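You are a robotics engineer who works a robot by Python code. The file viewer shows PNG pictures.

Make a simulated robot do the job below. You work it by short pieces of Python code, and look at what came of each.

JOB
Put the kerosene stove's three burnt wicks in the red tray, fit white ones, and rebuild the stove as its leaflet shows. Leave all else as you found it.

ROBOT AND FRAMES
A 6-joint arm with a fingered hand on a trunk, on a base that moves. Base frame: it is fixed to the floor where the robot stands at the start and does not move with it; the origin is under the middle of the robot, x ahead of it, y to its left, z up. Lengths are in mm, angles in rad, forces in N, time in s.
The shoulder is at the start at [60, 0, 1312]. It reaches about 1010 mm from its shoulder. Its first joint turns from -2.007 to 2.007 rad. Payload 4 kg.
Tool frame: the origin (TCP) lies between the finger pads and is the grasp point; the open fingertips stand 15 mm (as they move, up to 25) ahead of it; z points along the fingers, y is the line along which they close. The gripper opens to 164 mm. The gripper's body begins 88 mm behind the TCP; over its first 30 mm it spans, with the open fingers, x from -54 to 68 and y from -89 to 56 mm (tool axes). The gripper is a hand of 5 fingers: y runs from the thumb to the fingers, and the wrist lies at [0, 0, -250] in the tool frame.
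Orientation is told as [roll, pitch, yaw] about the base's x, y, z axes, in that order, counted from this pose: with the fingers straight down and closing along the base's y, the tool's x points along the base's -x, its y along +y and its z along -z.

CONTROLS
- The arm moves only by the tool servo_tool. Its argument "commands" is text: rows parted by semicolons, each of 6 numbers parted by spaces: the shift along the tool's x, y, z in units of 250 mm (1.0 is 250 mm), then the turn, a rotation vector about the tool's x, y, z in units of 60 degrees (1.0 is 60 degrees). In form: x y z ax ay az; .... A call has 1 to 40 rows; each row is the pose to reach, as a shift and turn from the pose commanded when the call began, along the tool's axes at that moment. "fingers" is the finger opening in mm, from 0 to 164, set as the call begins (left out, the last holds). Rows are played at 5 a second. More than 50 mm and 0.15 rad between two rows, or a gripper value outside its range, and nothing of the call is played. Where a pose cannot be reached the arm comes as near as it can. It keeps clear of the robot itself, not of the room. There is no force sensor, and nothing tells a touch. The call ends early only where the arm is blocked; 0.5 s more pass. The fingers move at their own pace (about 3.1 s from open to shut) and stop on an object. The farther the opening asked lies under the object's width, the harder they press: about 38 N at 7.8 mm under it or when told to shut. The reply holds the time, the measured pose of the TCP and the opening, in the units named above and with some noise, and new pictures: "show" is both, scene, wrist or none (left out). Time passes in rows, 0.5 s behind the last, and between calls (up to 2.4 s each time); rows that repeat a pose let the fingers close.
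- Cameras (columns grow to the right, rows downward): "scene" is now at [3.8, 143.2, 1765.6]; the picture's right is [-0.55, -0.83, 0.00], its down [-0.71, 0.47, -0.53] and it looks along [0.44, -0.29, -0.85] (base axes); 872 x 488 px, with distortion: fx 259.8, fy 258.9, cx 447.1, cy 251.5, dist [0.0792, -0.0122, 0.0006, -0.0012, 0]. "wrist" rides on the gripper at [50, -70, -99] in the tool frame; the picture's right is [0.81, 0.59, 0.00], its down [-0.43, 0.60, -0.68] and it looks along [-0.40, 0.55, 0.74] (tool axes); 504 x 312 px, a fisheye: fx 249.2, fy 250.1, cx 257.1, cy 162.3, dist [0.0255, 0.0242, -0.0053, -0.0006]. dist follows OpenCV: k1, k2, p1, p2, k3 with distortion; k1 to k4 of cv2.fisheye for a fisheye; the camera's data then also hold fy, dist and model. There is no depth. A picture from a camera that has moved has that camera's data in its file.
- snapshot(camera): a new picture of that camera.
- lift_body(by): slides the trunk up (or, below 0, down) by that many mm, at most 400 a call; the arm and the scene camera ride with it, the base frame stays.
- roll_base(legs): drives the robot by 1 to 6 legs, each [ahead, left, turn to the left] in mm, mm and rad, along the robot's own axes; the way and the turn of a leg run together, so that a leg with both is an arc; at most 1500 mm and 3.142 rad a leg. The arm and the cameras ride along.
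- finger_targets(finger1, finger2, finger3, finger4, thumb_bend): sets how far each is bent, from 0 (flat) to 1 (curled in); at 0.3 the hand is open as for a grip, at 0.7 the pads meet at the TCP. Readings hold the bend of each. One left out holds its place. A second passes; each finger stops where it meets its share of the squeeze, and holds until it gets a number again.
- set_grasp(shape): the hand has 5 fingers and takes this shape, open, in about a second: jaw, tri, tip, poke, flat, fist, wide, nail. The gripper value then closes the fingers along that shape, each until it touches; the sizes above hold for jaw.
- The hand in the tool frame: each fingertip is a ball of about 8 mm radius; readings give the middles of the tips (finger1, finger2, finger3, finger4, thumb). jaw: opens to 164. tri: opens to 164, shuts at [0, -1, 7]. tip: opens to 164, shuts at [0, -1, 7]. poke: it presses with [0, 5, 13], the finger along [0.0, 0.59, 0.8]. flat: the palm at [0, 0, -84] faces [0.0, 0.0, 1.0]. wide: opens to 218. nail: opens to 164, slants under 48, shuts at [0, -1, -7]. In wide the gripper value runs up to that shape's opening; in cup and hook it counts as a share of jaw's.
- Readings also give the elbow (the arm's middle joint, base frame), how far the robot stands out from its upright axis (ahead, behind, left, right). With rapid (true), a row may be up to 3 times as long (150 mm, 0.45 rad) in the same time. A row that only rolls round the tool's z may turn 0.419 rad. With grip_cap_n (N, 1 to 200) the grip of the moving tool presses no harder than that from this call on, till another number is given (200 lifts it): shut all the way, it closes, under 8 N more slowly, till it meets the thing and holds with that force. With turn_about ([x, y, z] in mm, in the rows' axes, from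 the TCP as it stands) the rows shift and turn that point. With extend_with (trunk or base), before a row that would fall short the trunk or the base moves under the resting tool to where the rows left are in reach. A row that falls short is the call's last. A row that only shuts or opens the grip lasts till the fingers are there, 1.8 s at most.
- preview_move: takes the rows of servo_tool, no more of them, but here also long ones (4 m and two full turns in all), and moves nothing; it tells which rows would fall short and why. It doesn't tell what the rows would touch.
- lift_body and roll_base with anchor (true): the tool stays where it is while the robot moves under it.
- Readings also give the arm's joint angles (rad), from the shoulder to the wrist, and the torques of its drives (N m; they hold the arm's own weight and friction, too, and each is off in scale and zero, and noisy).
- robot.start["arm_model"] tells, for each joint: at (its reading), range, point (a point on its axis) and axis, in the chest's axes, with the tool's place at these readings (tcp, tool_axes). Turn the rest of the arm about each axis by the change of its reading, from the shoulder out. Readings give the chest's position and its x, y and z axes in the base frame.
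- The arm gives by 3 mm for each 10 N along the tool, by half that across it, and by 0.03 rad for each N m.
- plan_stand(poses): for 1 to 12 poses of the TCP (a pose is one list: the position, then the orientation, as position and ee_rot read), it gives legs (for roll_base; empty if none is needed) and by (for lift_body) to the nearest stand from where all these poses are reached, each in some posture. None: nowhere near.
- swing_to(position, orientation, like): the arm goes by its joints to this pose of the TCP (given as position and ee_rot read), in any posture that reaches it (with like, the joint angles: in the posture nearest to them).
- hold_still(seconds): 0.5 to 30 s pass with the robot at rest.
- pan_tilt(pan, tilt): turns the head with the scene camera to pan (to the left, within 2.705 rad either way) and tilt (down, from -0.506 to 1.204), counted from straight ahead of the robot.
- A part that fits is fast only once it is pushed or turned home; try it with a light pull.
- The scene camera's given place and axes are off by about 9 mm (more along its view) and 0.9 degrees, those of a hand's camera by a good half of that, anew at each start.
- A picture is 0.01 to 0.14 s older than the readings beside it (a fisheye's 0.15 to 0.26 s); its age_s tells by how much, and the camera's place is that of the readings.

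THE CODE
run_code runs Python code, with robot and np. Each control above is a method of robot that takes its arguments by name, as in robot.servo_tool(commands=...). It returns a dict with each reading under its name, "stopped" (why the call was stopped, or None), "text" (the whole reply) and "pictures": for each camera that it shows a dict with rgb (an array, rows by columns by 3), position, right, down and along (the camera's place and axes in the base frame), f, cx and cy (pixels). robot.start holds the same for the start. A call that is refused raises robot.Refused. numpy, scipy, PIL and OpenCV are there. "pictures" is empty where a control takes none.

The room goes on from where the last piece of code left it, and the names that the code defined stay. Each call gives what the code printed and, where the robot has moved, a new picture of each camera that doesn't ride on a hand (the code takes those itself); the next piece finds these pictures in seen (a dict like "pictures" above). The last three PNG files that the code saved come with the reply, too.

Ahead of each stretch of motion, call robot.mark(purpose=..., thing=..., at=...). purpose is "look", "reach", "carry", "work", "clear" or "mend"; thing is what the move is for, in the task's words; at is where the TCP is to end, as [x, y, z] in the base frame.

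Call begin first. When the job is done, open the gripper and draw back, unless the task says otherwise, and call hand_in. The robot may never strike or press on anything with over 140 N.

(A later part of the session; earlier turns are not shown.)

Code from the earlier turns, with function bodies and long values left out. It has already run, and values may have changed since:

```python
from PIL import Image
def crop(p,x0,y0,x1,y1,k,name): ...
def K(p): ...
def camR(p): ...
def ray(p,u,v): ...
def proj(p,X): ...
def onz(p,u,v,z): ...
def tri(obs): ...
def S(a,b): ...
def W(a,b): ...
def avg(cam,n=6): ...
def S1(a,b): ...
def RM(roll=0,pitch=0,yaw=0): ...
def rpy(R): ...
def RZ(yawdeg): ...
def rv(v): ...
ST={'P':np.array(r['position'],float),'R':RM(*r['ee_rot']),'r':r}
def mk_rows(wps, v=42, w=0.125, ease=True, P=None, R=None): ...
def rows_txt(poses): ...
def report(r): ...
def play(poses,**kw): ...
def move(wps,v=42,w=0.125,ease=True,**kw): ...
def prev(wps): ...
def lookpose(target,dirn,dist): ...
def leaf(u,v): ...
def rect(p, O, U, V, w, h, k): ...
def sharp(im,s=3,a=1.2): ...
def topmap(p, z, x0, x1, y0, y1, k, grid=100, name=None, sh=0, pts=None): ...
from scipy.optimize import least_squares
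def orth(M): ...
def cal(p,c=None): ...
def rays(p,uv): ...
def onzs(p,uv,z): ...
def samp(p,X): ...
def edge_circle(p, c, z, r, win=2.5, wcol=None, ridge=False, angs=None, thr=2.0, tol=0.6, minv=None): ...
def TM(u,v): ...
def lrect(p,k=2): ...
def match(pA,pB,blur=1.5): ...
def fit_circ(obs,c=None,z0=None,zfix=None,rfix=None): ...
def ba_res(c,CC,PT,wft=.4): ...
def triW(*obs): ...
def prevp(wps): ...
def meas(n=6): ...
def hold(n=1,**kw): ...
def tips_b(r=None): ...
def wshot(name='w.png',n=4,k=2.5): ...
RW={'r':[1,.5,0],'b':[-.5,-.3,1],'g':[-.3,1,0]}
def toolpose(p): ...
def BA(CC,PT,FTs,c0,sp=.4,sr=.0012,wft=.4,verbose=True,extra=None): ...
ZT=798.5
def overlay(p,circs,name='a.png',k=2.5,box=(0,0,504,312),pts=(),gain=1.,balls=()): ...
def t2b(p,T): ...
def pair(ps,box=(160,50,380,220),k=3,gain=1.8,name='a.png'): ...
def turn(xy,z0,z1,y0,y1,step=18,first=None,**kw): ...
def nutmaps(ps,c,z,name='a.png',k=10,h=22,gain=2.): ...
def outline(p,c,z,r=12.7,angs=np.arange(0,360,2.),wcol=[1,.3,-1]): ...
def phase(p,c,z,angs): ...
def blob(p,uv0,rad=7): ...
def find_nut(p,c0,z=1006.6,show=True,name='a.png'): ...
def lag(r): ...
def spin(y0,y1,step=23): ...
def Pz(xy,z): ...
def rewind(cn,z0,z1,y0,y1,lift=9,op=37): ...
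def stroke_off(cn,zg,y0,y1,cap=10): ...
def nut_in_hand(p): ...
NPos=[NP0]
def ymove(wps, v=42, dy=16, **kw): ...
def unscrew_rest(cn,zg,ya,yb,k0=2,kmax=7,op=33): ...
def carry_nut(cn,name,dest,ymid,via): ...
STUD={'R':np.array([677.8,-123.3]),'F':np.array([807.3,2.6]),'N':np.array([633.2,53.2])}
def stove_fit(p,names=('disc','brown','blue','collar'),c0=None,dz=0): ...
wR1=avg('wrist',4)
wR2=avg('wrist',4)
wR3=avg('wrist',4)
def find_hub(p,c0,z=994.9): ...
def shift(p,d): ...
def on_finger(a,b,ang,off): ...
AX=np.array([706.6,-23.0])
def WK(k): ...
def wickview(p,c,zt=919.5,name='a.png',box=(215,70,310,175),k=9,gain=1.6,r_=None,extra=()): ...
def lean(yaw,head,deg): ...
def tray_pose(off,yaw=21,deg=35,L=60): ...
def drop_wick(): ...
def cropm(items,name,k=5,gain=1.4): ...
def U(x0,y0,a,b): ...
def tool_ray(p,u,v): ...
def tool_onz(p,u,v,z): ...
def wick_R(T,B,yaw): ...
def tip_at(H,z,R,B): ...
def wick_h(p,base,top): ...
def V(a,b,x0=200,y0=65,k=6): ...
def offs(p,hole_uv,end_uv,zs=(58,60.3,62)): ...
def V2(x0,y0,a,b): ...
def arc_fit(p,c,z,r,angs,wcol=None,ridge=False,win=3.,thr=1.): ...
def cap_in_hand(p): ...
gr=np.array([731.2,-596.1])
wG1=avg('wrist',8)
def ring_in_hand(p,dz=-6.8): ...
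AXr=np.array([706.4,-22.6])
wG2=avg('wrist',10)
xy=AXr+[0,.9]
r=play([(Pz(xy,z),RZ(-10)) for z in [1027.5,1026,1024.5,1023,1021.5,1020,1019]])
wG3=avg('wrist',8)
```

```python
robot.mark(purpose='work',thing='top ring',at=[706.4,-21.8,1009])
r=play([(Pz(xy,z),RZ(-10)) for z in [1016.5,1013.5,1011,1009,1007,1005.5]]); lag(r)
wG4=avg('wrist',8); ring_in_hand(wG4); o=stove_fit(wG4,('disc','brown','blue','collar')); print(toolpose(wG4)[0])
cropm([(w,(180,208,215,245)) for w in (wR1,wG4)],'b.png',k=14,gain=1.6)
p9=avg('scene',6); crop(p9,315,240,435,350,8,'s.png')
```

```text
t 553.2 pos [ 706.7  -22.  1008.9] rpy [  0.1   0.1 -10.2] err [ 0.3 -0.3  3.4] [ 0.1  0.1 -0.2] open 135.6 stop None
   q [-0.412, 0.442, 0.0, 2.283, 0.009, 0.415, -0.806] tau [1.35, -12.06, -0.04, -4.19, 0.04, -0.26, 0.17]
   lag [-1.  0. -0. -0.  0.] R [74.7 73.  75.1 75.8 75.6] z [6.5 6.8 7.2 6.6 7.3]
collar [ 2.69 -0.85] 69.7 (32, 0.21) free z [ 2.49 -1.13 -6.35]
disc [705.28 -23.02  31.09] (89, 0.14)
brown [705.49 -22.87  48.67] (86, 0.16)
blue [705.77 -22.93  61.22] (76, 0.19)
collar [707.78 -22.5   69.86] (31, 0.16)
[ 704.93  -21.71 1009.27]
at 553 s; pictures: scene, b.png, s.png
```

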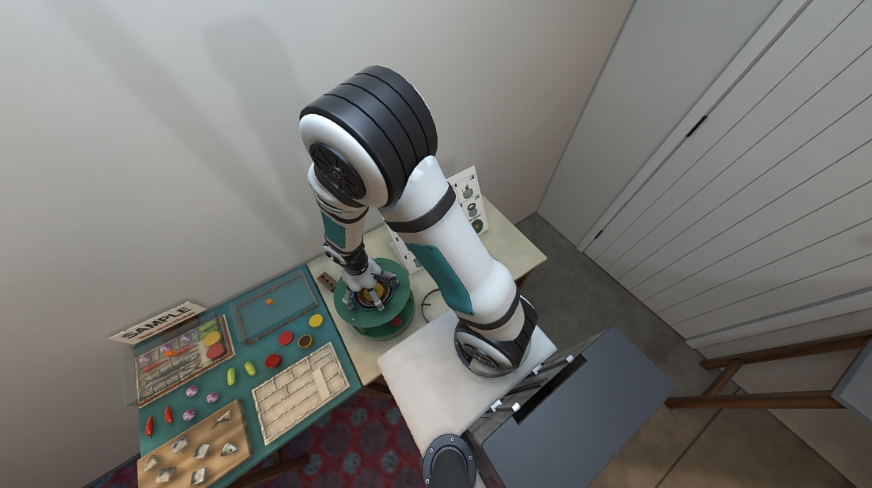

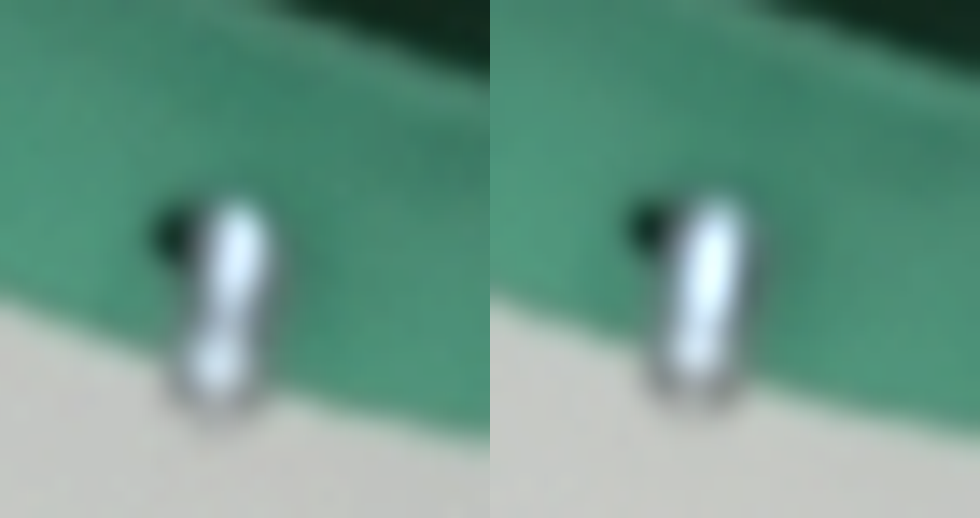

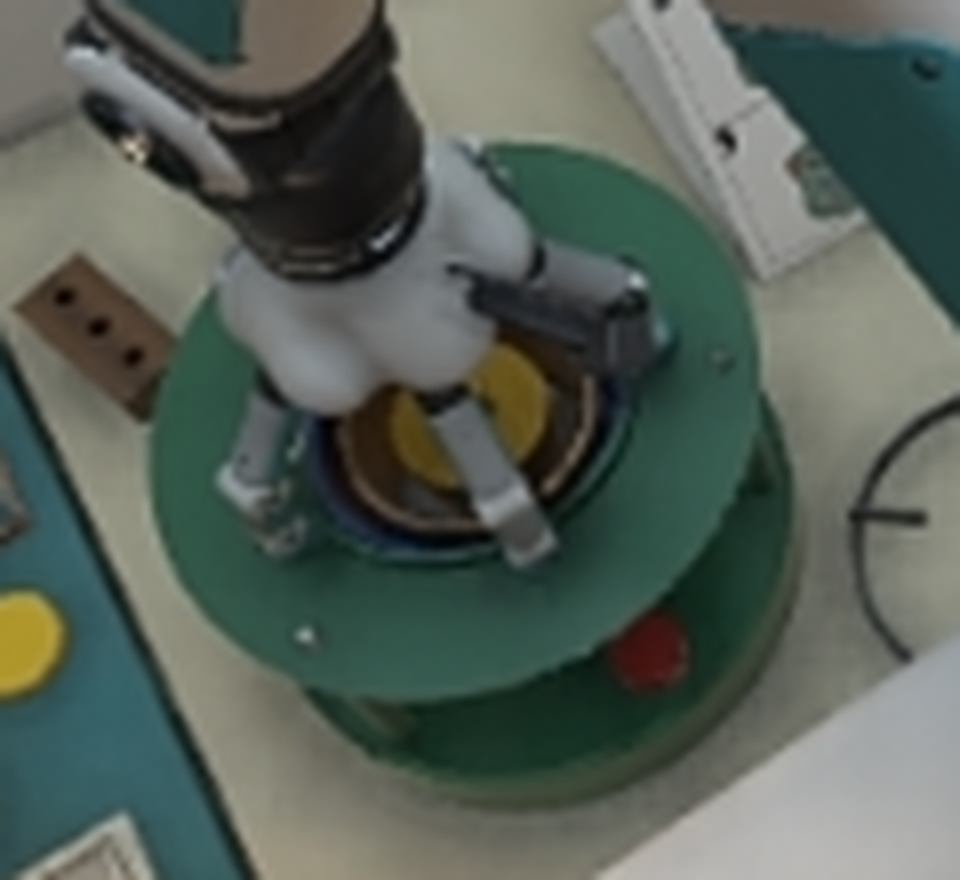

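```python
print(STUD, NPos)
def pv(P,yaw):
    # preview a far pose by long rows
    y0=ST['yaw']; n=max(2,int(abs(yaw-y0)/40)+1); mid=np.array([712,-255,1040.])
    ps=[(mid+(np.array(P)-mid)*i/n,RZ(y0+(yaw-y0)*i/n)) for i in range(n+1)]
    t=robot.preview_move(commands=rows_txt(ps))['text']; print(P,yaw,t.split('fingertips')[0])
for i in range(3):
    for y in (20,40): pv([*NPos[i][:2],815],y)
for n in ('wp','wq','wr','w_a','w_b','w_last','w_F'):
    P,R=toolpose(globals()[n]); print(n,P.round(1),round(np.degrees(np.arctan2(-R[0,1],R[1,1]))))
```

```text
{'R': array([ 677.8, -123.3]), 'F': array([807.3,   2.6]), 'N': array([633.2,  53.2])} [array([ 616.52, -359.  ]), array([ 625.3 , -415.65]), array([ 638.08, -471.4 ])]
[np.float64(616.5158473712436), np.float64(-358.99799790944815), 815] 20 every row is in reach

[np.float64(616.5158473712436), np.float64(-358.99799790944815), 815] 40 every row is in reach

[np.float64(625.3035478429862), np.float64(-415.65433965720433), 815] 20 every row is in reach

[np.float64(625.3035478429862), np.float64(-415.65433965720433), 815] 40 every row is in reach

[np.float64(638.077739027599), np.float64(-471.3987768662971), 815] 20 every row is in reach

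[np.float64(638.077739027599), np.float64(-471.3987768662971), 815] 40 every row is in reach

wp [ 670.2 -124.1 1008.6] 42
wq [ 671.7 -122.  1009.6] 41
wr [ 678.7 -119.4 1008.2] 42
w_a [ 674.6 -120.8 1007.5] 100
w_b [ 676.4 -122.4 1007.3] 100
w_last [ 676.9 -121.9 1023.1] 130
w_F [ 678.8 -123.4 1040.5] 90
at 553 s; pictures: scene
```

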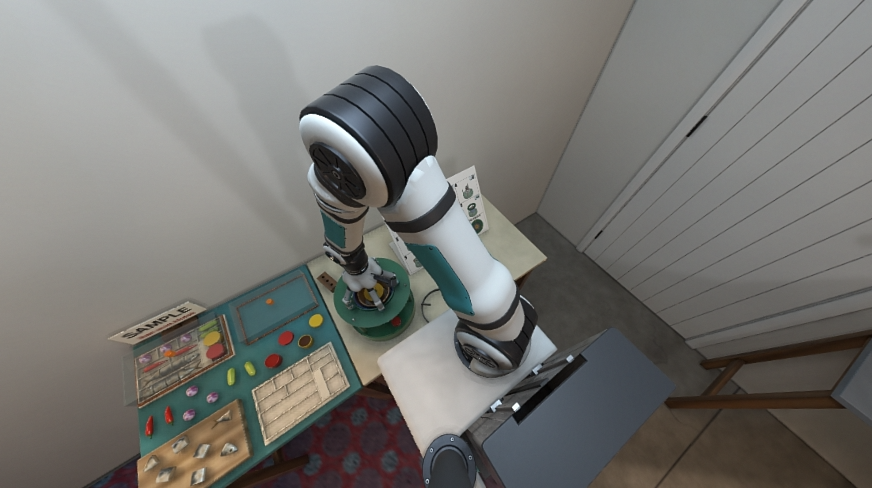

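```python
robot.mark(purpose='clear',thing='top ring',at=[706.4,-21.8,1040])
r=play([(Pz(xy,z),RZ(-10)) for z in [1008,1009.5,1010,1013,1022,1036]],fingers=152)
wG5=avg('wrist',8); o=stove_fit(wG5,('disc','brown','blue','collar')); print(toolpose(wG5)[0])
overlay(cal(wG5),[(STUD[k],1003,3) for k in STUD]+[(STUD[k],992,4) for k in STUD],'b.png',k=2.5,gain=1.2)
n0=np.array(NPos[0][:2])
robot.mark(purpose='reach',thing='first brass nut',at=[*n0,814.8])
r=ymove([([707,-60,1050],-6,32),([705,-240,1040],8,42),([640,-338,910],22,40),(Pz(n0,868),25,28),(Pz(n0,846),25,14),(Pz(n0,840),25,4)],dy=8,fingers=36,grip_cap_n=11); lag(r)
wU0=avg('wrist',8)
c_=find_nut(wU0,n0,ZT+14); print(c_-toolpose(wU0)[0][:2])
overlay(cal(wU0),[(c_,ZT+14,12.6)],'a.png',k=6,box=(170,30,350,190),gain=1.3)
```

```text
t 554.9 pos [ 706.   -23.3 1036. ] rpy [ -0.1   0.1 -10.3] err [-0.4 -1.6  0. ] [-0.1  0.1 -0.3] open 154.0 stop None
   q [-0.412, 0.368, 0.0, 2.293, 0.002, 0.482, -0.798] tau [-0.83, -15.66, 0.29, -6.07, 0.17, -0.05, 0.13]
disc [707.42 -23.74  31.25] (90, 0.13)
brown [707.57 -23.69  48.88] (90, 0.13)
blue [707.76 -23.99  61.38] (68, 0.19)
collar [709.49 -23.21  70.06] (20, 0.13)
[ 706.06  -23.41 1035.92]
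t 559.1 pos [ 616.6 -359.3  842.2] rpy [ 0.   0.2 24.9] err [ 0.1 -0.3  2.2] [-0.1  0.2 -0.1] open 35.8 stop None
   q [0.665, 0.92, 0.0, 2.435, 0.01, -0.211, -2.498] tau [-0.19, -16.81, -0.14, 0.51, 0.23, -0.2, 0.12]
   lag [-0.  0. -1.  1.  0.] R [24.9 25.7 25.9 25.4 26.1] z [7.2 5.9 6.6 6.6 6.9]
nut [ 616.01 -359.47   11.77] (69, 0.17) phase (np.float64(0.09), np.float64(8.0))
[ 0.47 -0.07]
at 559 s; pictures: scene, b.png, a.png
```

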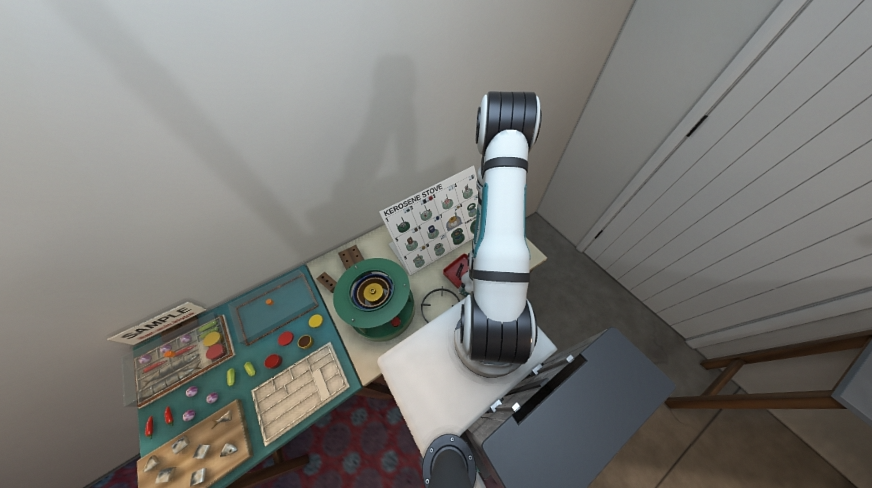

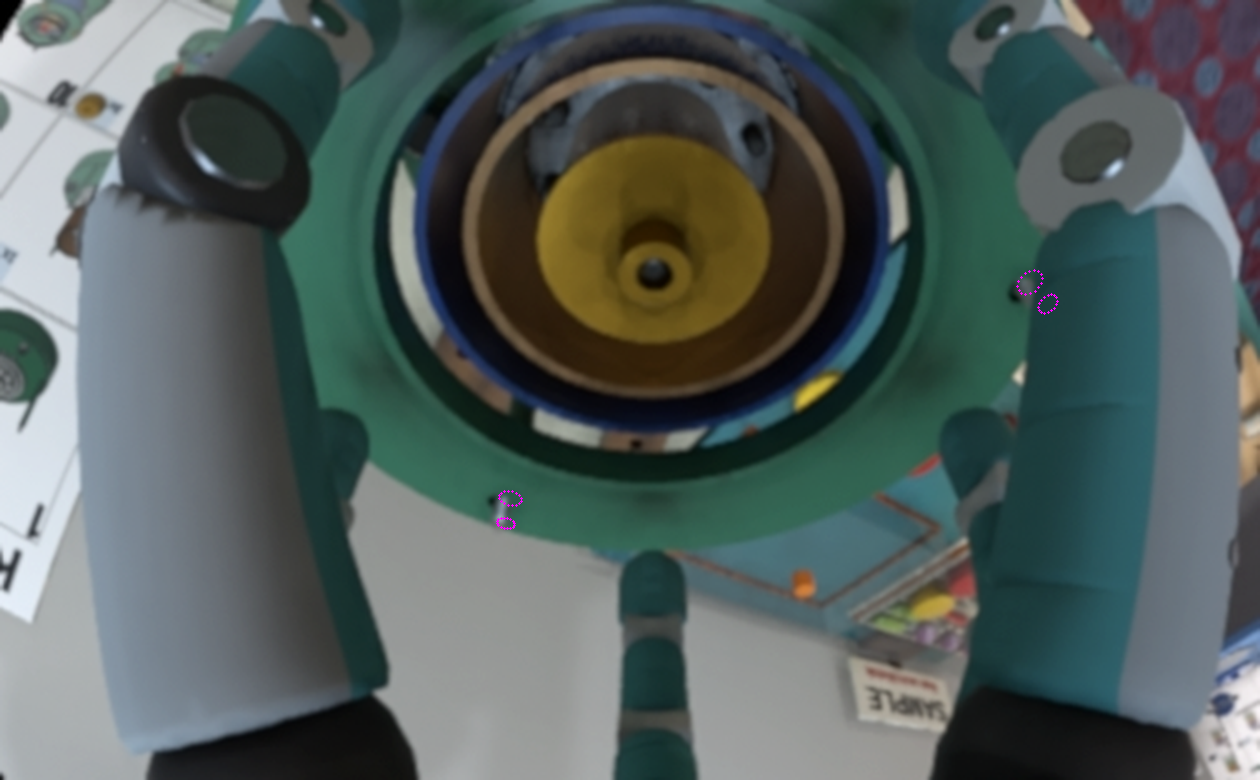

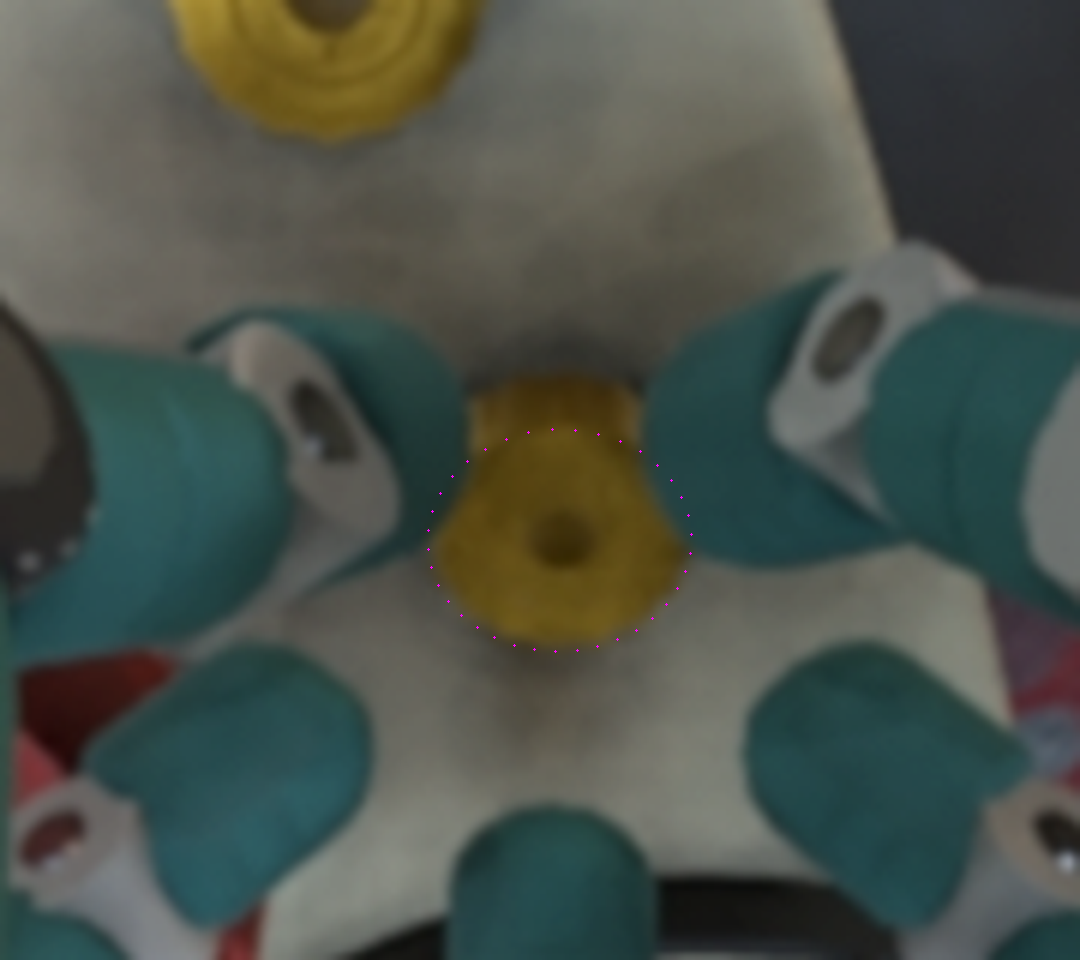

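```python
def pick_nut(g,yaw):
    r=ymove([(Pz(g,822),yaw,10),(Pz(g,816),yaw,4),(Pz(g,813.3),yaw,2)],ease=False); lag(r)
    r=hold(5,fingers=12,grip_cap_n=11); lag(r)
    return r
gn=n0+[-.3,-.2]
r=pick_nut(gn,25)
wU1=avg('wrist',6); nut_in_hand(wU1)
robot.mark(purpose='carry',thing='first brass nut',at=[677.8,-123.3,1014])
r=play([(Pz(gn,z),RZ(25)) for z in [815,818,824,833]]); lag(r)
wU2=avg('wrist',6); nut_in_hand(wU2)
pair([wU1,wU2],box=(190,60,340,200),k=4.6,name='a.png',gain=1.5)
```

```text
t 560.4 pos [ 615.9 -359.5  815.2] rpy [ 0.1  0.  25. ] err [-0.3 -0.3  1.9] [ 0.1  0.  -0. ] open 36.0 stop None
   q [0.667, 1.007, 0.0, 2.384, 0.003, -0.248, -2.494] tau [0.31, -17.29, -0.15, -0.28, 0.25, -0.33, 0.12]
   lag [-0.  0. -1.  1.  1.] R [24.9 25.7 25.9 25.4 26.4] z [7.2 5.9 6.6 6.6 5.6]
t 561.6 pos [ 615.5 -359.4  814.9] rpy [-0.1  0.3 24.9] err [-0.7 -0.2  1.6] [-0.2  0.2 -0.1] open 21.2 stop None
   q [0.665, 1.007, 0.0, 2.384, 0.01, -0.246, -2.499] tau [-0.36, -16.44, 0.0, -0.16, 0.12, -0.37, 0.08]
   lag [ 2. -3.  5. -0.  2.] R [17.4 17.8 18.  16.2 17.7] z [6.1 5.6 5.9 6.1 6. ]
nut in hand: top [ 0.75  1.12 -2.1 ] at -2.5: [0.8  1.48] 12.64 (74, 0.19)
t 562.8 pos [ 616.7 -358.7  835.1] rpy [-0.2  0.2 24.9] err [0.5 0.5 2.1] [-0.2  0.1 -0.1] open 21.2 stop None
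   q [0.665, 0.942, 0.0, 2.421, 0.009, -0.222, -2.498] tau [0.4, -17.13, 0.03, 0.72, 0.16, -0.01, 0.08]
   lag [ 2. -3.  5. -0.  2.] R [17.4 17.8 18.  16.2 17.7] z [6.1 5.6 5.9 6.1 6. ]
nut in hand: top [ 0.71  1.12 -2.  ] at -2.5: [0.78 1.51] 12.66 (68, 0.18)
at 563 s; pictures: scene, a.png
```

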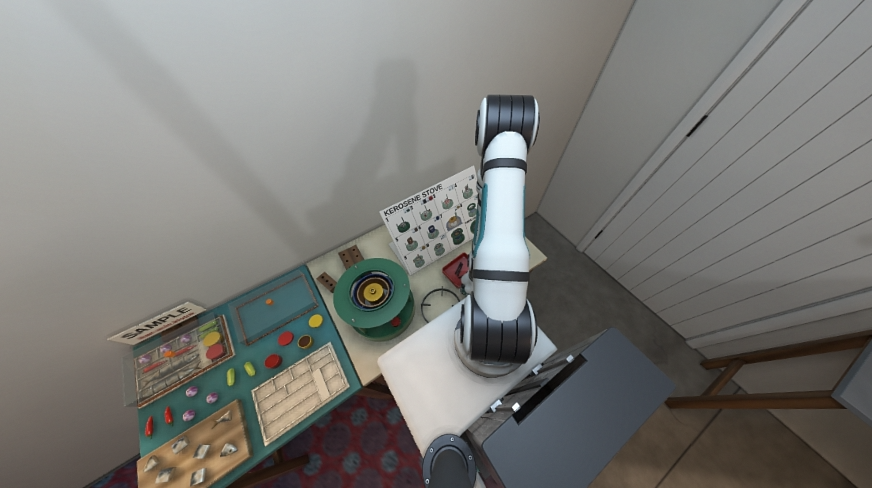

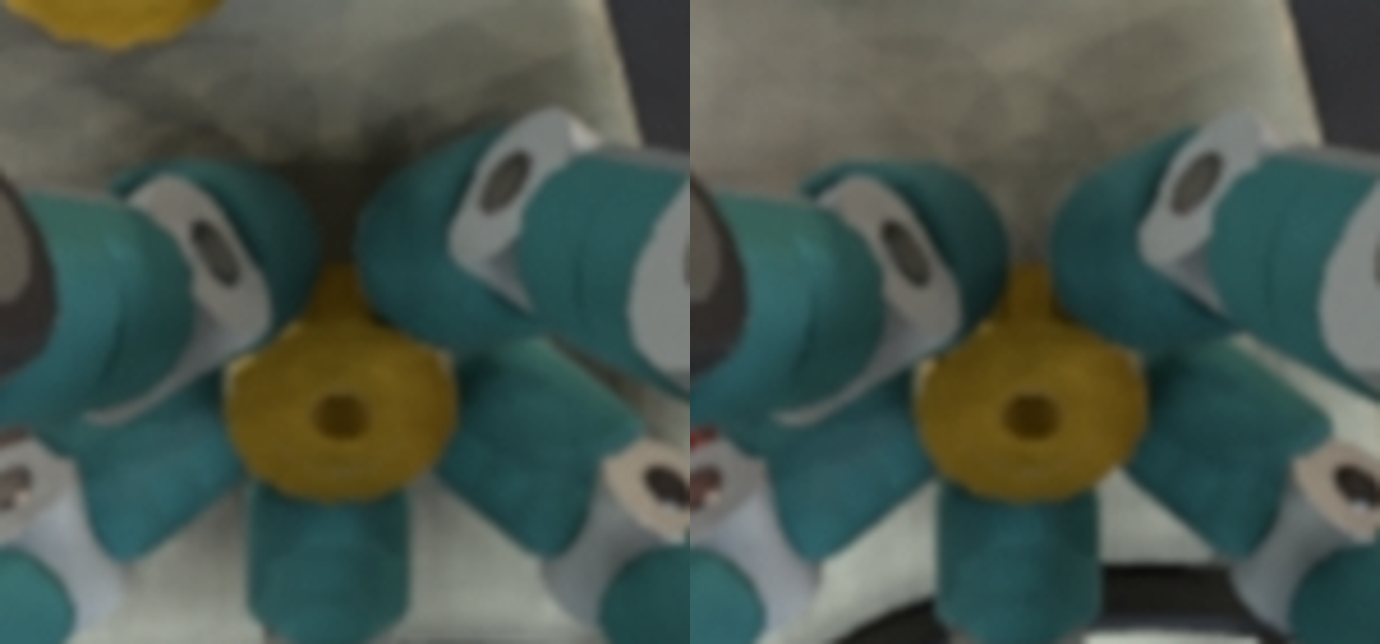

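```python
sR=STUD['R'].copy()
r=ymove([([636,-342,895],33,30),([700,-245,1035],62,38),([686,-150,1066],90,30),(Pz(sR,1063),98,14),(Pz(sR,1058),98,4)],dy=8.3); lag(r)
wU3=avg('wrist',10); nut_in_hand(wU3); print(toolpose(wU3)[0])
overlay(cal(wU3),[(sR,1003,3),(sR,992,4)],'a.png',k=18,box=(235,70,290,120),gain=1.5)
overlay(cal(wU3),[(sR,1003,3),(sR,992,4)],'b.png',k=2.5,gain=1.2)
```

```text
t 566.8 pos [ 677.8 -124.  1058.9] rpy [ 0.1  0.3 97.9] err [ 0.  -0.7  0.9] [-0.3  0.  -0.1] open 20.9 stop None
   q [-0.197, 0.164, 0.0, 2.513, -0.007, 0.468, -2.892] tau [0.1, -11.77, 0.04, -6.51, 0.19, -0.04, 0.1]
   lag [ 2. -1.  5.  3.  2.] R [17.4 17.1 18.  16.8 17.7] z [6.1 5.8 5.9 5.4 6. ]
nut in hand: top [-0.41  1.19 -1.98] at -2.5: [-0.82  1.37] 12.65 (74, 0.15)
[ 678.51 -124.39 1059.21]
at 567 s; pictures: scene, a.png, b.png
```

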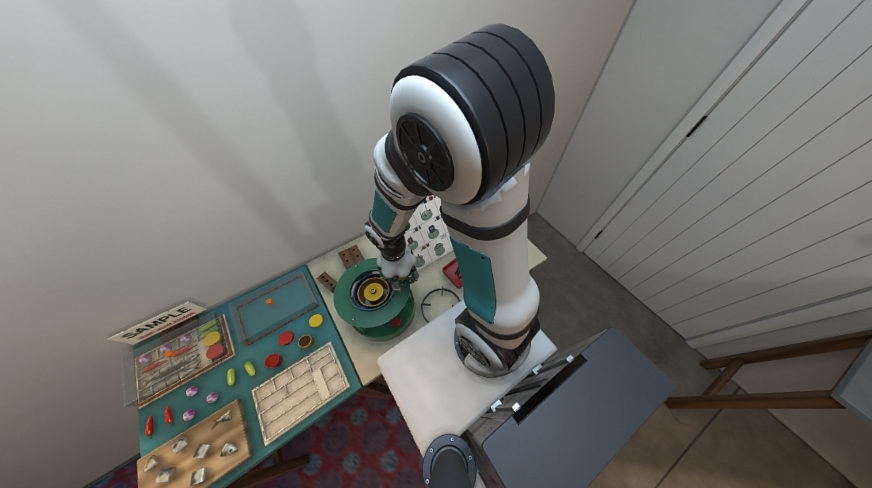

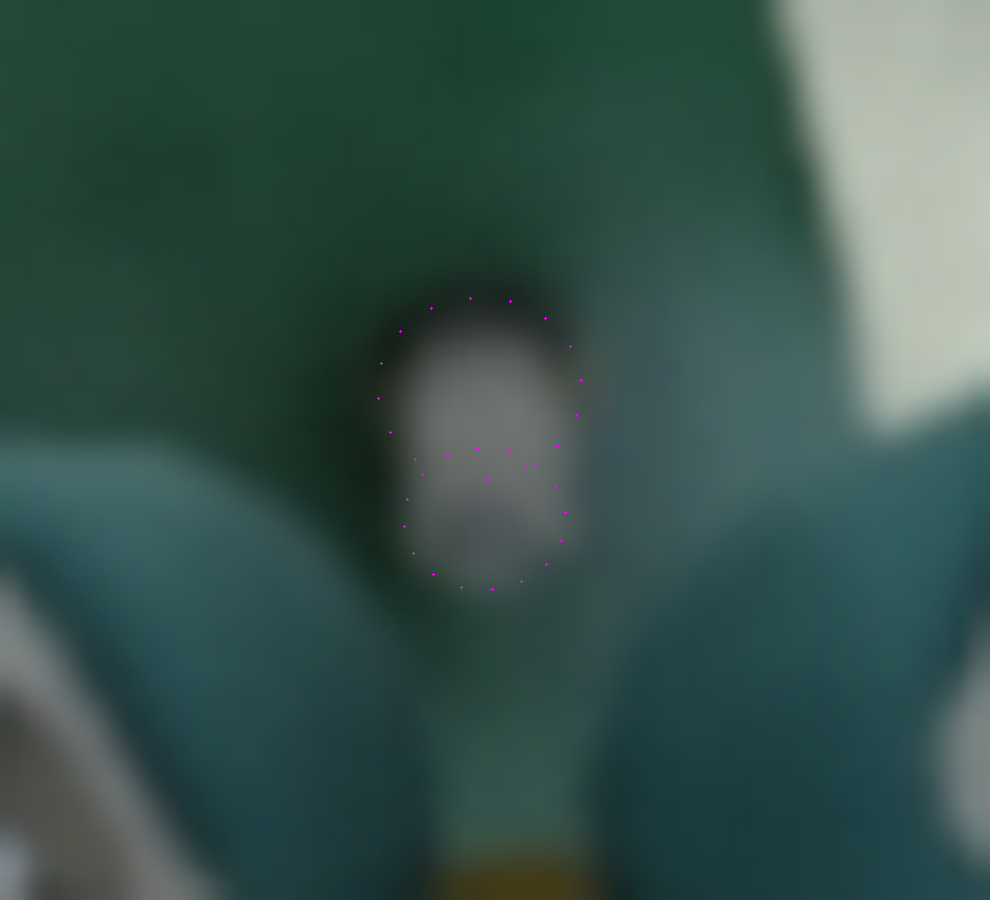

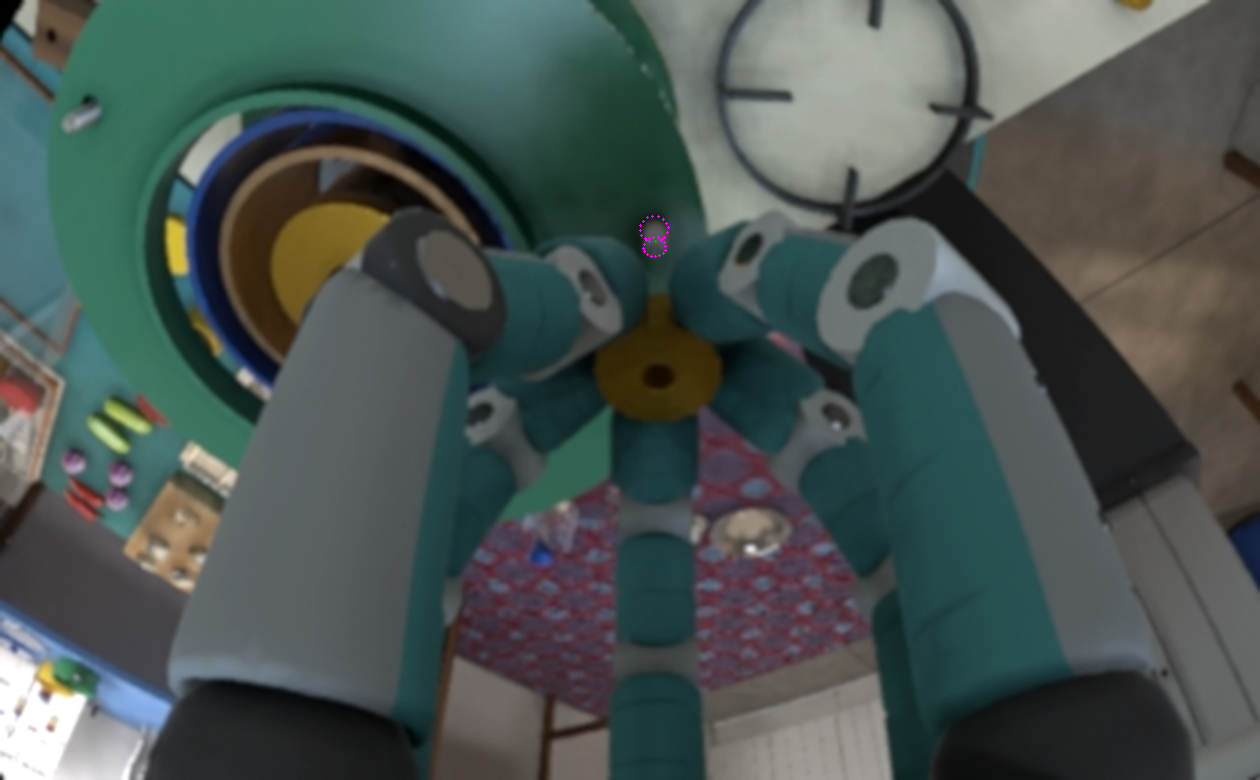

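```python
def ring_ref(p,c0=None):
    # stove features against the tool: ring's outer edge and the drum's rim
    P,R=toolpose(p); q=cal(p); out={}
    for n,(z,r_,w_,rid,win) in {'outer':(992,120,None,False,4),'blue':(986.4,61,RW['b'],True,3.5),'brown':(982.9,48.5,RW['r'],True,3.5)}.items():
        try:
            x,uv,st=edge_circle(q,AX+[1,0],z,r_,win=win,wcol=w_,ridge=rid,angs=np.arange(0,360,2),tol=.5); out[n]=(x,uv); print('  ',n,(x[:2]-P[:2]).round(2),x[2].round(2),st)
        except Exception as e: print(n,'failed')
    return out
ring_ref(wU3)
cR=sR+[-.2,-.1]
r=play([(Pz(cR,z),RZ(98)) for z in [1052,1041,1031,1025.5,1023.5,1023]]); lag(r)
wU4=avg('wrist',10); nut_in_hand(wU4); print(toolpose(wU4)[0]); o=ring_ref(wU4)
overlay(cal(wU4),[(sR,1003,3),(sR,992,4),(AX+[1,0],992,120),(STUD['F'],1003,3)],'b.png',k=2.5,gain=1.2)
```

```text
outer [ 29.36 100.94] 120.24 (54, 0.24)
   blue [ 28.4  101.67] 60.63 (86, 0.22)
   brown [ 27.62 101.48] 48.71 (99, 0.08)
t 568.1 pos [ 678.4 -123.7 1023.6] rpy [ 0.2  0.3 97.9] err [ 0.8 -0.3  0.6] [-0.4  0.1 -0.1] open 20.9 stop None
   q [-0.194, 0.281, 0.0, 2.506, -0.009, 0.358, -2.892] tau [0.38, -13.32, -0.51, -5.04, 0.15, -0.15, 0.07]
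   lag [ 2. -3. -0. -1.  2.] R [17.4 18.6 17.4 17.3 17.7] z [6.1 6.1 6.6 5.8 6. ]
nut in hand: top [-0.61  1.2  -2.13] at -2.5: [-0.91  1.34] 12.64 (74, 0.16)
[ 678.91 -125.3  1023.53]
   outer [ 30.21 102.75] 120.33 (31, 0.27)
   blue [ 27.46 101.24] 59.56 (31, 0.23)
   brown [ 26.74 100.61] 47.67 (40, 0.11)
at 568 s; pictures: scene, b.png
```

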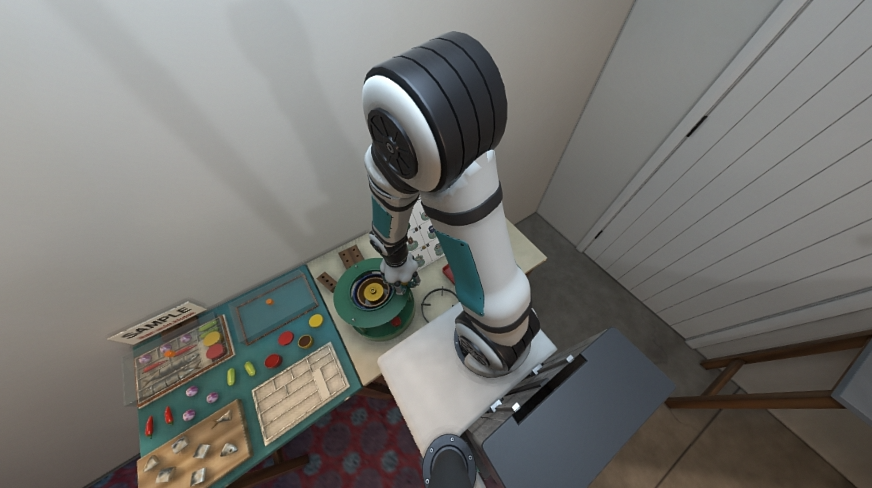

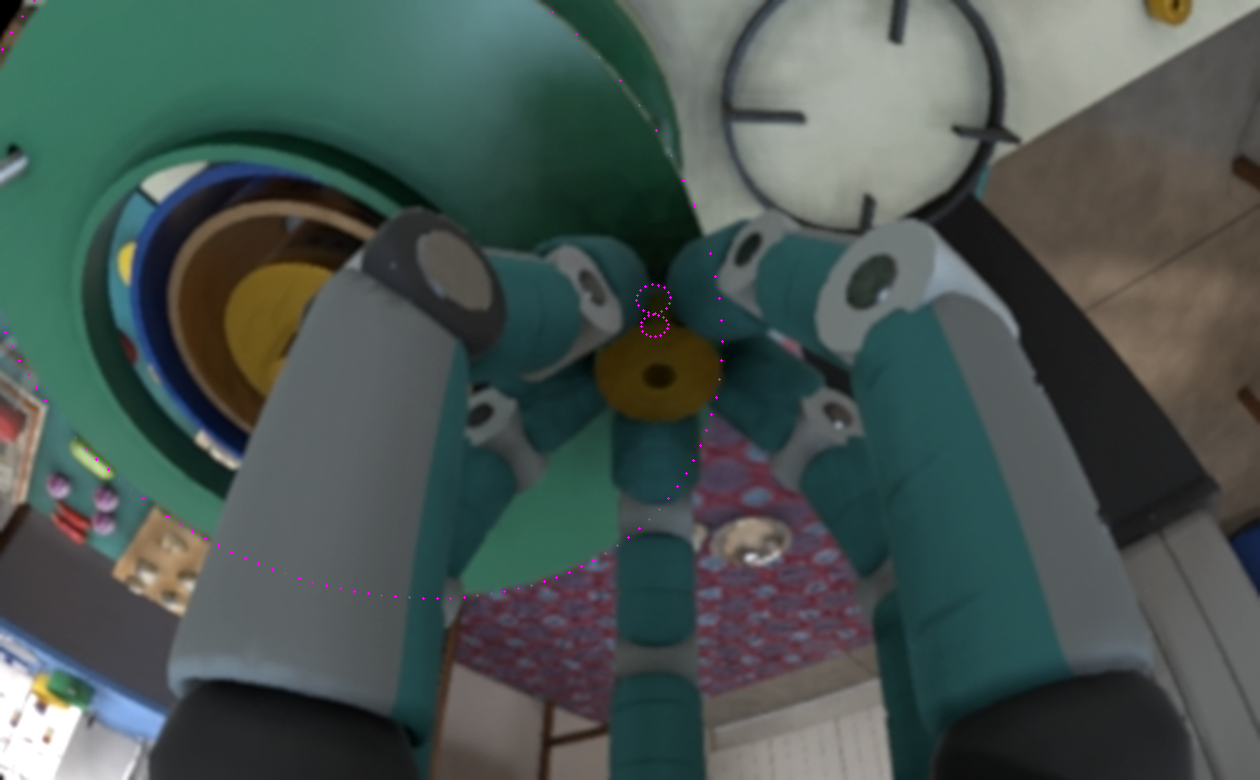

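```python
cR=sR+[-.3,.1]
r=play([(Pz(cR,z),RZ(98)) for z in [1021.5,1020,1018.5,1017,1015.5,1014.5]]); lag(r)
wU5=avg('wrist',8); nut_in_hand(wU5); print(toolpose(wU5)[0])
pair([wU4,wU5],box=(190,60,340,200),k=4.6,name='a.png',gain=1.6)
```

```text
t 569.6 pos [ 678.7 -123.6 1020. ] rpy [-0.1  0.2 97.9] err [ 1.2 -0.4  5.5] [-0.2 -0.1 -0.1] open 21.1 stop None
   q [-0.195, 0.298, 0.0, 2.501, -0.007, 0.344, -2.892] tau [-0.58, -8.73, 0.06, -3.15, 0.22, -0.59, 0.13]
   lag [-0. -3. -0. -1.  2.] R [18.1 18.6 17.4 17.3 17.7] z [6.1 6.1 6.6 5.8 6. ]
nut in hand: top [-0.34  0.83 -0.54] at -2.5: [-1.9   1.56] 12.82 (74, 0.2)
[ 680.33 -123.9  1019.22]
at 570 s; pictures: scene, a.png
```

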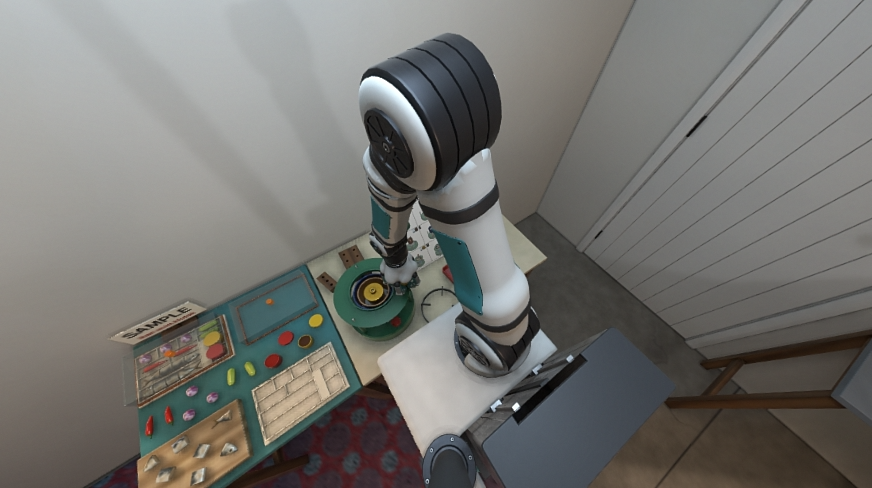

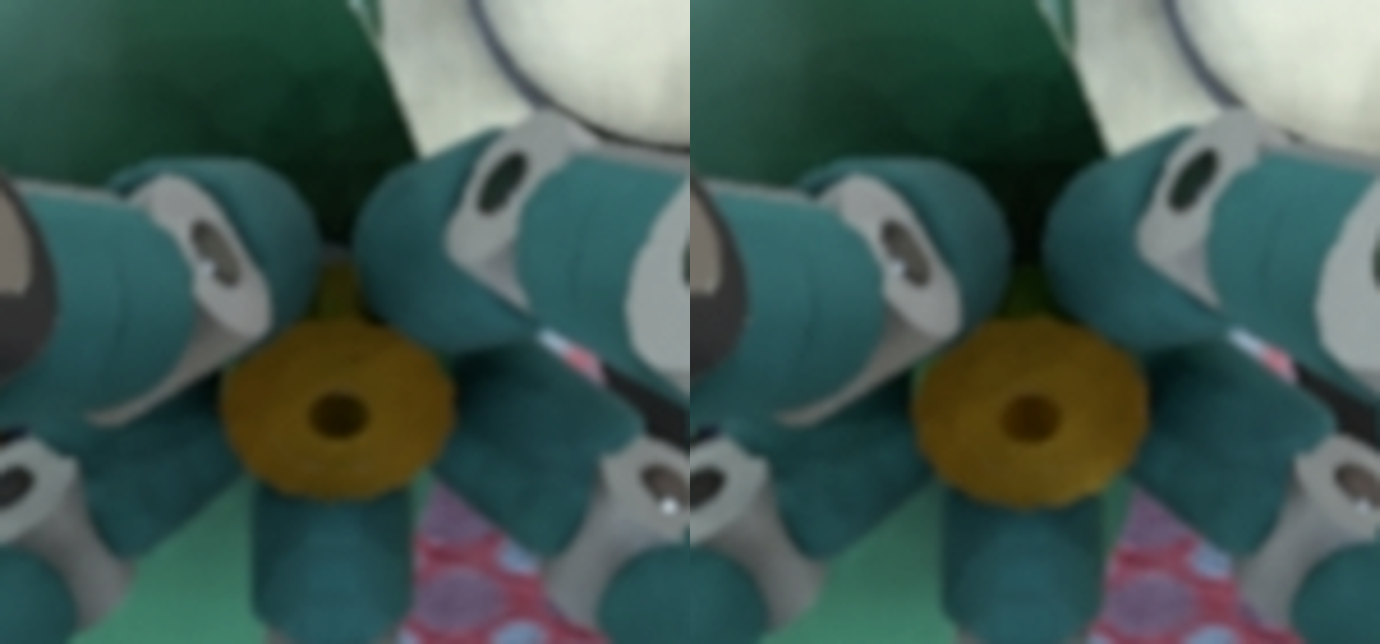

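```python
r=play([(Pz(cR,z),RZ(98)) for z in [1017,1018.5]]); lag(r)
wU6=avg('wrist',12); nut_in_hand(wU6)
def relmap(p,z,k=4,H=150):
    P,R=toolpose(p); return np.array(topmap(cal(p),z,P[0]-70,P[0]+140,P[1]-40,P[1]+140,k,grid=0))
ims=[relmap(w,992) for w in (wU3,wU4,wU6)]
Image.fromarray(np.clip(np.hstack(ims[::2]).astype(float)*1.5,0,255).astype(np.uint8)).save('a.png')
cropm([(w,(245,95,280,130)) for w in (wU4,wU6)],'b.png',k=18,gain=3)
print([toolpose(w)[0].round(1) for w in (wU3,wU4,wU6)])
```

```text
t 570.5 pos [ 677.9 -122.8 1019.2] rpy [ 0.1  0.3 97.9] err [0.4 0.4 0.7] [-0.3  0.  -0.1] open 21.4 stop None
   q [-0.199, 0.295, 0.0, 2.505, -0.009, 0.344, -2.887] tau [0.75, -12.68, -0.05, -4.64, -0.01, -0.38, 0.04]
   lag [-0. -3. -0. -1.  2.] R [18.1 18.6 17.4 17.3 17.7] z [6.1 6.1 6.6 5.8 6. ]
nut in hand: top [-0.68  1.12 -1.6 ] at -2.5: [-1.37  1.47] 12.69 (74, 0.17)
[array([ 678.5, -124.4, 1059.2]), array([ 678.9, -125.3, 1023.5]), array([ 677.4, -123.9, 1018.8])]
at 570 s; pictures: scene, a.png, b.png
```

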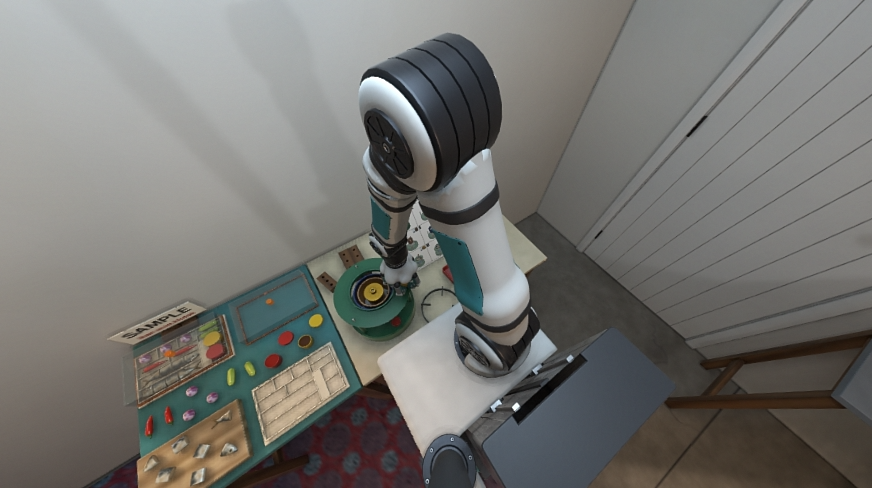

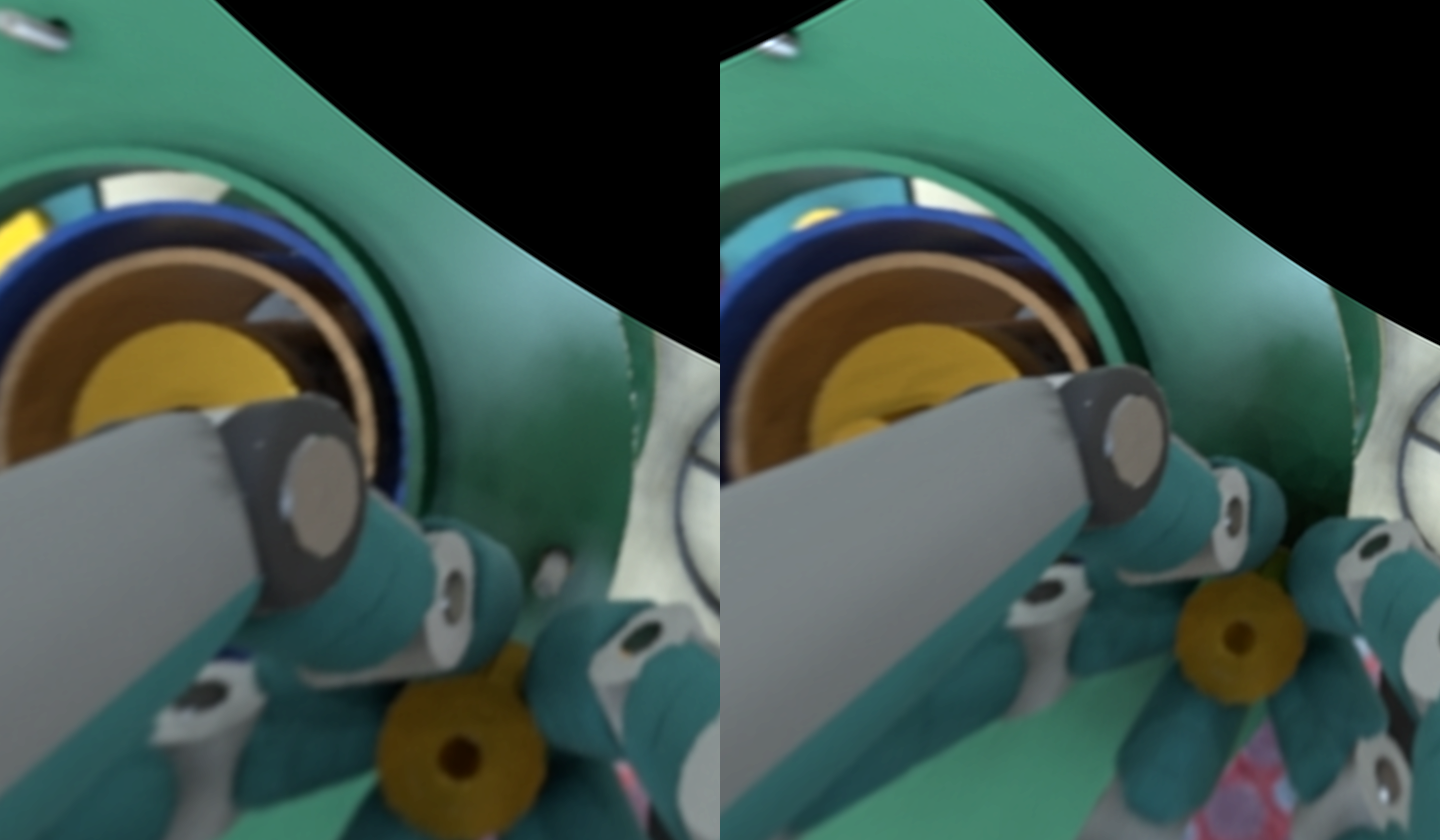

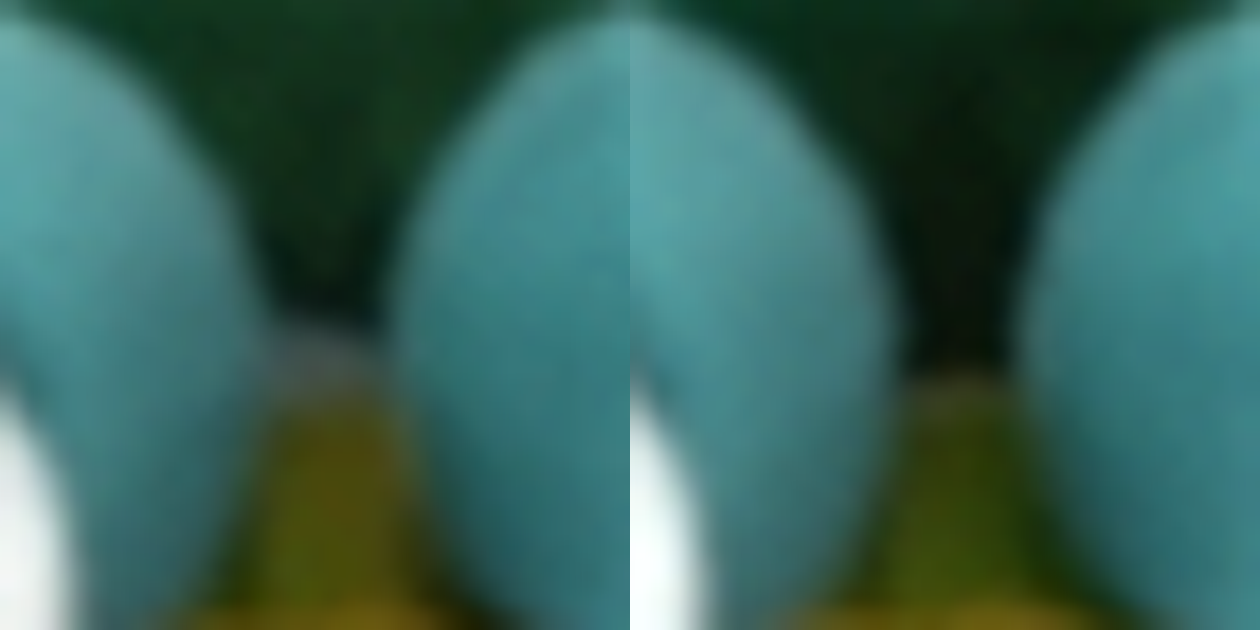

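```python
RIMS={'outer':(992,120,None,False),'blue':(986.4,61,RW['b'],True),'brown':(982.9,48.5,RW['r'],True),'disc':(980.9,31,[.5,.5,-1],False),'collar':(1002.2,69.5,RW['g'],True)}
def rim_pts(p,names=('outer','blue','brown','disc','collar')):
    q=cal(p); out={}
    for n in names:
        z,r_,w_,rid=RIMS[n]
        try:
            x,uv,st=edge_circle(q,AX+[1,0],z,r_,win=4,wcol=w_,ridge=rid,angs=np.arange(0,360,1.5),tol=.5)
            if st[0]>12: out[n]=(x,uv)
        except Exception: pass
    return out
def register(pa,pb,show=None):
    A=rim_pts(pa); B=rim_pts(pb); qb=cal(pb); qa=cal(pa); D=[]
    for n in A:
        if n not in B: continue
        z=RIMS[n][0]; c=A[n][0]; Xa=onzs(qa,A[n][1],z); aa=np.degrees(np.arctan2(Xa[:,1]-c[1],Xa[:,0]-c[0]))
        Xb=onzs(qb,B[n][1],z); ab=np.degrees(np.arctan2(Xb[:,1]-c[1],Xb[:,0]-c[0]))
        keep=np.array([np.abs((aa-t+180)%360-180).min()<3 for t in ab])
        if keep.sum()>3: D.append((n,z,c,rays(qb,B[n][1][keep])))
    def f(t):
        o=qb['position']+t; return np.concatenate([np.hypot(*((o+d*((z-o[2])/d[:,2])[:,None])[:,:2]-c[:2]).T)-c[2] for n,z,c,d in D])
    s=least_squares(f,np.zeros(3),loss='cauchy',f_scale=.3); J=s.jac
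    print('shift',s.x.round(2),'rms',f(s.x).std().round(2),[(n,len(d)) for n,z,c,d in D],'sd',(np.sqrt(np.diag(np.linalg.inv(J.T@J)))*.3).round(2))
    return s.x
S3=onz(cal(wU3),261.6,98.5,1003.5); print('stud',S3)
for w in (wU4,wU5,wU6):
    t=register(wU3,w); P=toolpose(w)[0]+t; nh=nut_in_hand(w); print('  tool',P.round(2),'stud - nut',(S3-P-nh)[:2].round(2))
```

```text
stud [ 677.9  -123.47 1003.5 ]
shift [ 1.49 -0.46  2.29] rms 0.89 [('outer', 23), ('blue', 66), ('brown', 78), ('disc', 98), ('collar', 46)] sd [0.03 0.13 0.12]
nut in hand: top [-0.61  1.2  -2.13] at -2.5: [-0.91  1.34] 12.64 (74, 0.16)
  tool [ 680.39 -125.76 1025.82] stud - nut [-1.89  1.09]
shift [-0.32 -1.14  0.8 ] rms 0.23 [('outer', 31), ('blue', 78), ('brown', 114), ('disc', 96), ('collar', 57)] sd [0.03 0.08 0.07]
nut in hand: top [-0.34  0.83 -0.54] at -2.5: [-1.9   1.56] 12.82 (74, 0.2)
  tool [ 680.01 -125.04 1020.02] stud - nut [-1.77  0.74]
shift [ 1.91 -0.56  1.21] rms 0.24 [('outer', 34), ('blue', 82), ('brown', 92), ('disc', 98), ('collar', 48)] sd [0.03 0.09 0.08]
nut in hand: top [-0.68  1.12 -1.6 ] at -2.5: [-1.37  1.47] 12.69 (74, 0.17)
  tool [ 679.34 -124.43 1020.06] stud - nut [-0.76 -0.16]
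at 570 s; pictures: none, as the robot has not moved
```

```python
r=play([(Pz(cR+d,z),RZ(98)) for d,z in [([-.6,0],1018.3),([-1.2,0],1017.8),([-1.3,0],1017),([-1.3,0],1016.5)]]); lag(r)
wU7=avg('wrist',10); t=register(wU3,wU7); P=toolpose(wU7)[0]+t; nh=nut_in_hand(wU7); print('  tool',P.round(2),'stud - nut',(S3-P-nh).round(2))
pair([wU6,wU7],box=(190,60,340,200),k=4.6,name='a.png',gain=1.6)
```

```text
t 571.4 pos [ 676.5 -123.6 1016.3] rpy [ 0.1  0.3 97.9] err [ 0.3 -0.4 -0.2] [-0.3  0.  -0.1] open 21.7 stop None
   q [-0.201, 0.302, 0.0, 2.51, -0.009, 0.332, -2.885] tau [-0.05, -12.95, -0.31, -3.27, 0.05, 0.24, 0.14]
   lag [-0. -3. -0.  3.  2.] R [18.1 18.6 17.4 17.2 17.7] z [6.1 6.1 6.6 5.7 6. ]
shift [ 1.88 -1.09  1.84] rms 0.3 [('outer', 23), ('blue', 75), ('brown', 93), ('disc', 102), ('collar', 48)] sd [0.03 0.1  0.09]
nut in hand: top [-0.39  0.99 -1.51] at -2.5: [-1.18  1.38] 12.71 (74, 0.17)
  tool [ 677.7  -125.15 1018.08] stud - nut [  0.59   0.69 -13.07]
at 571 s; pictures: scene, a.png
```

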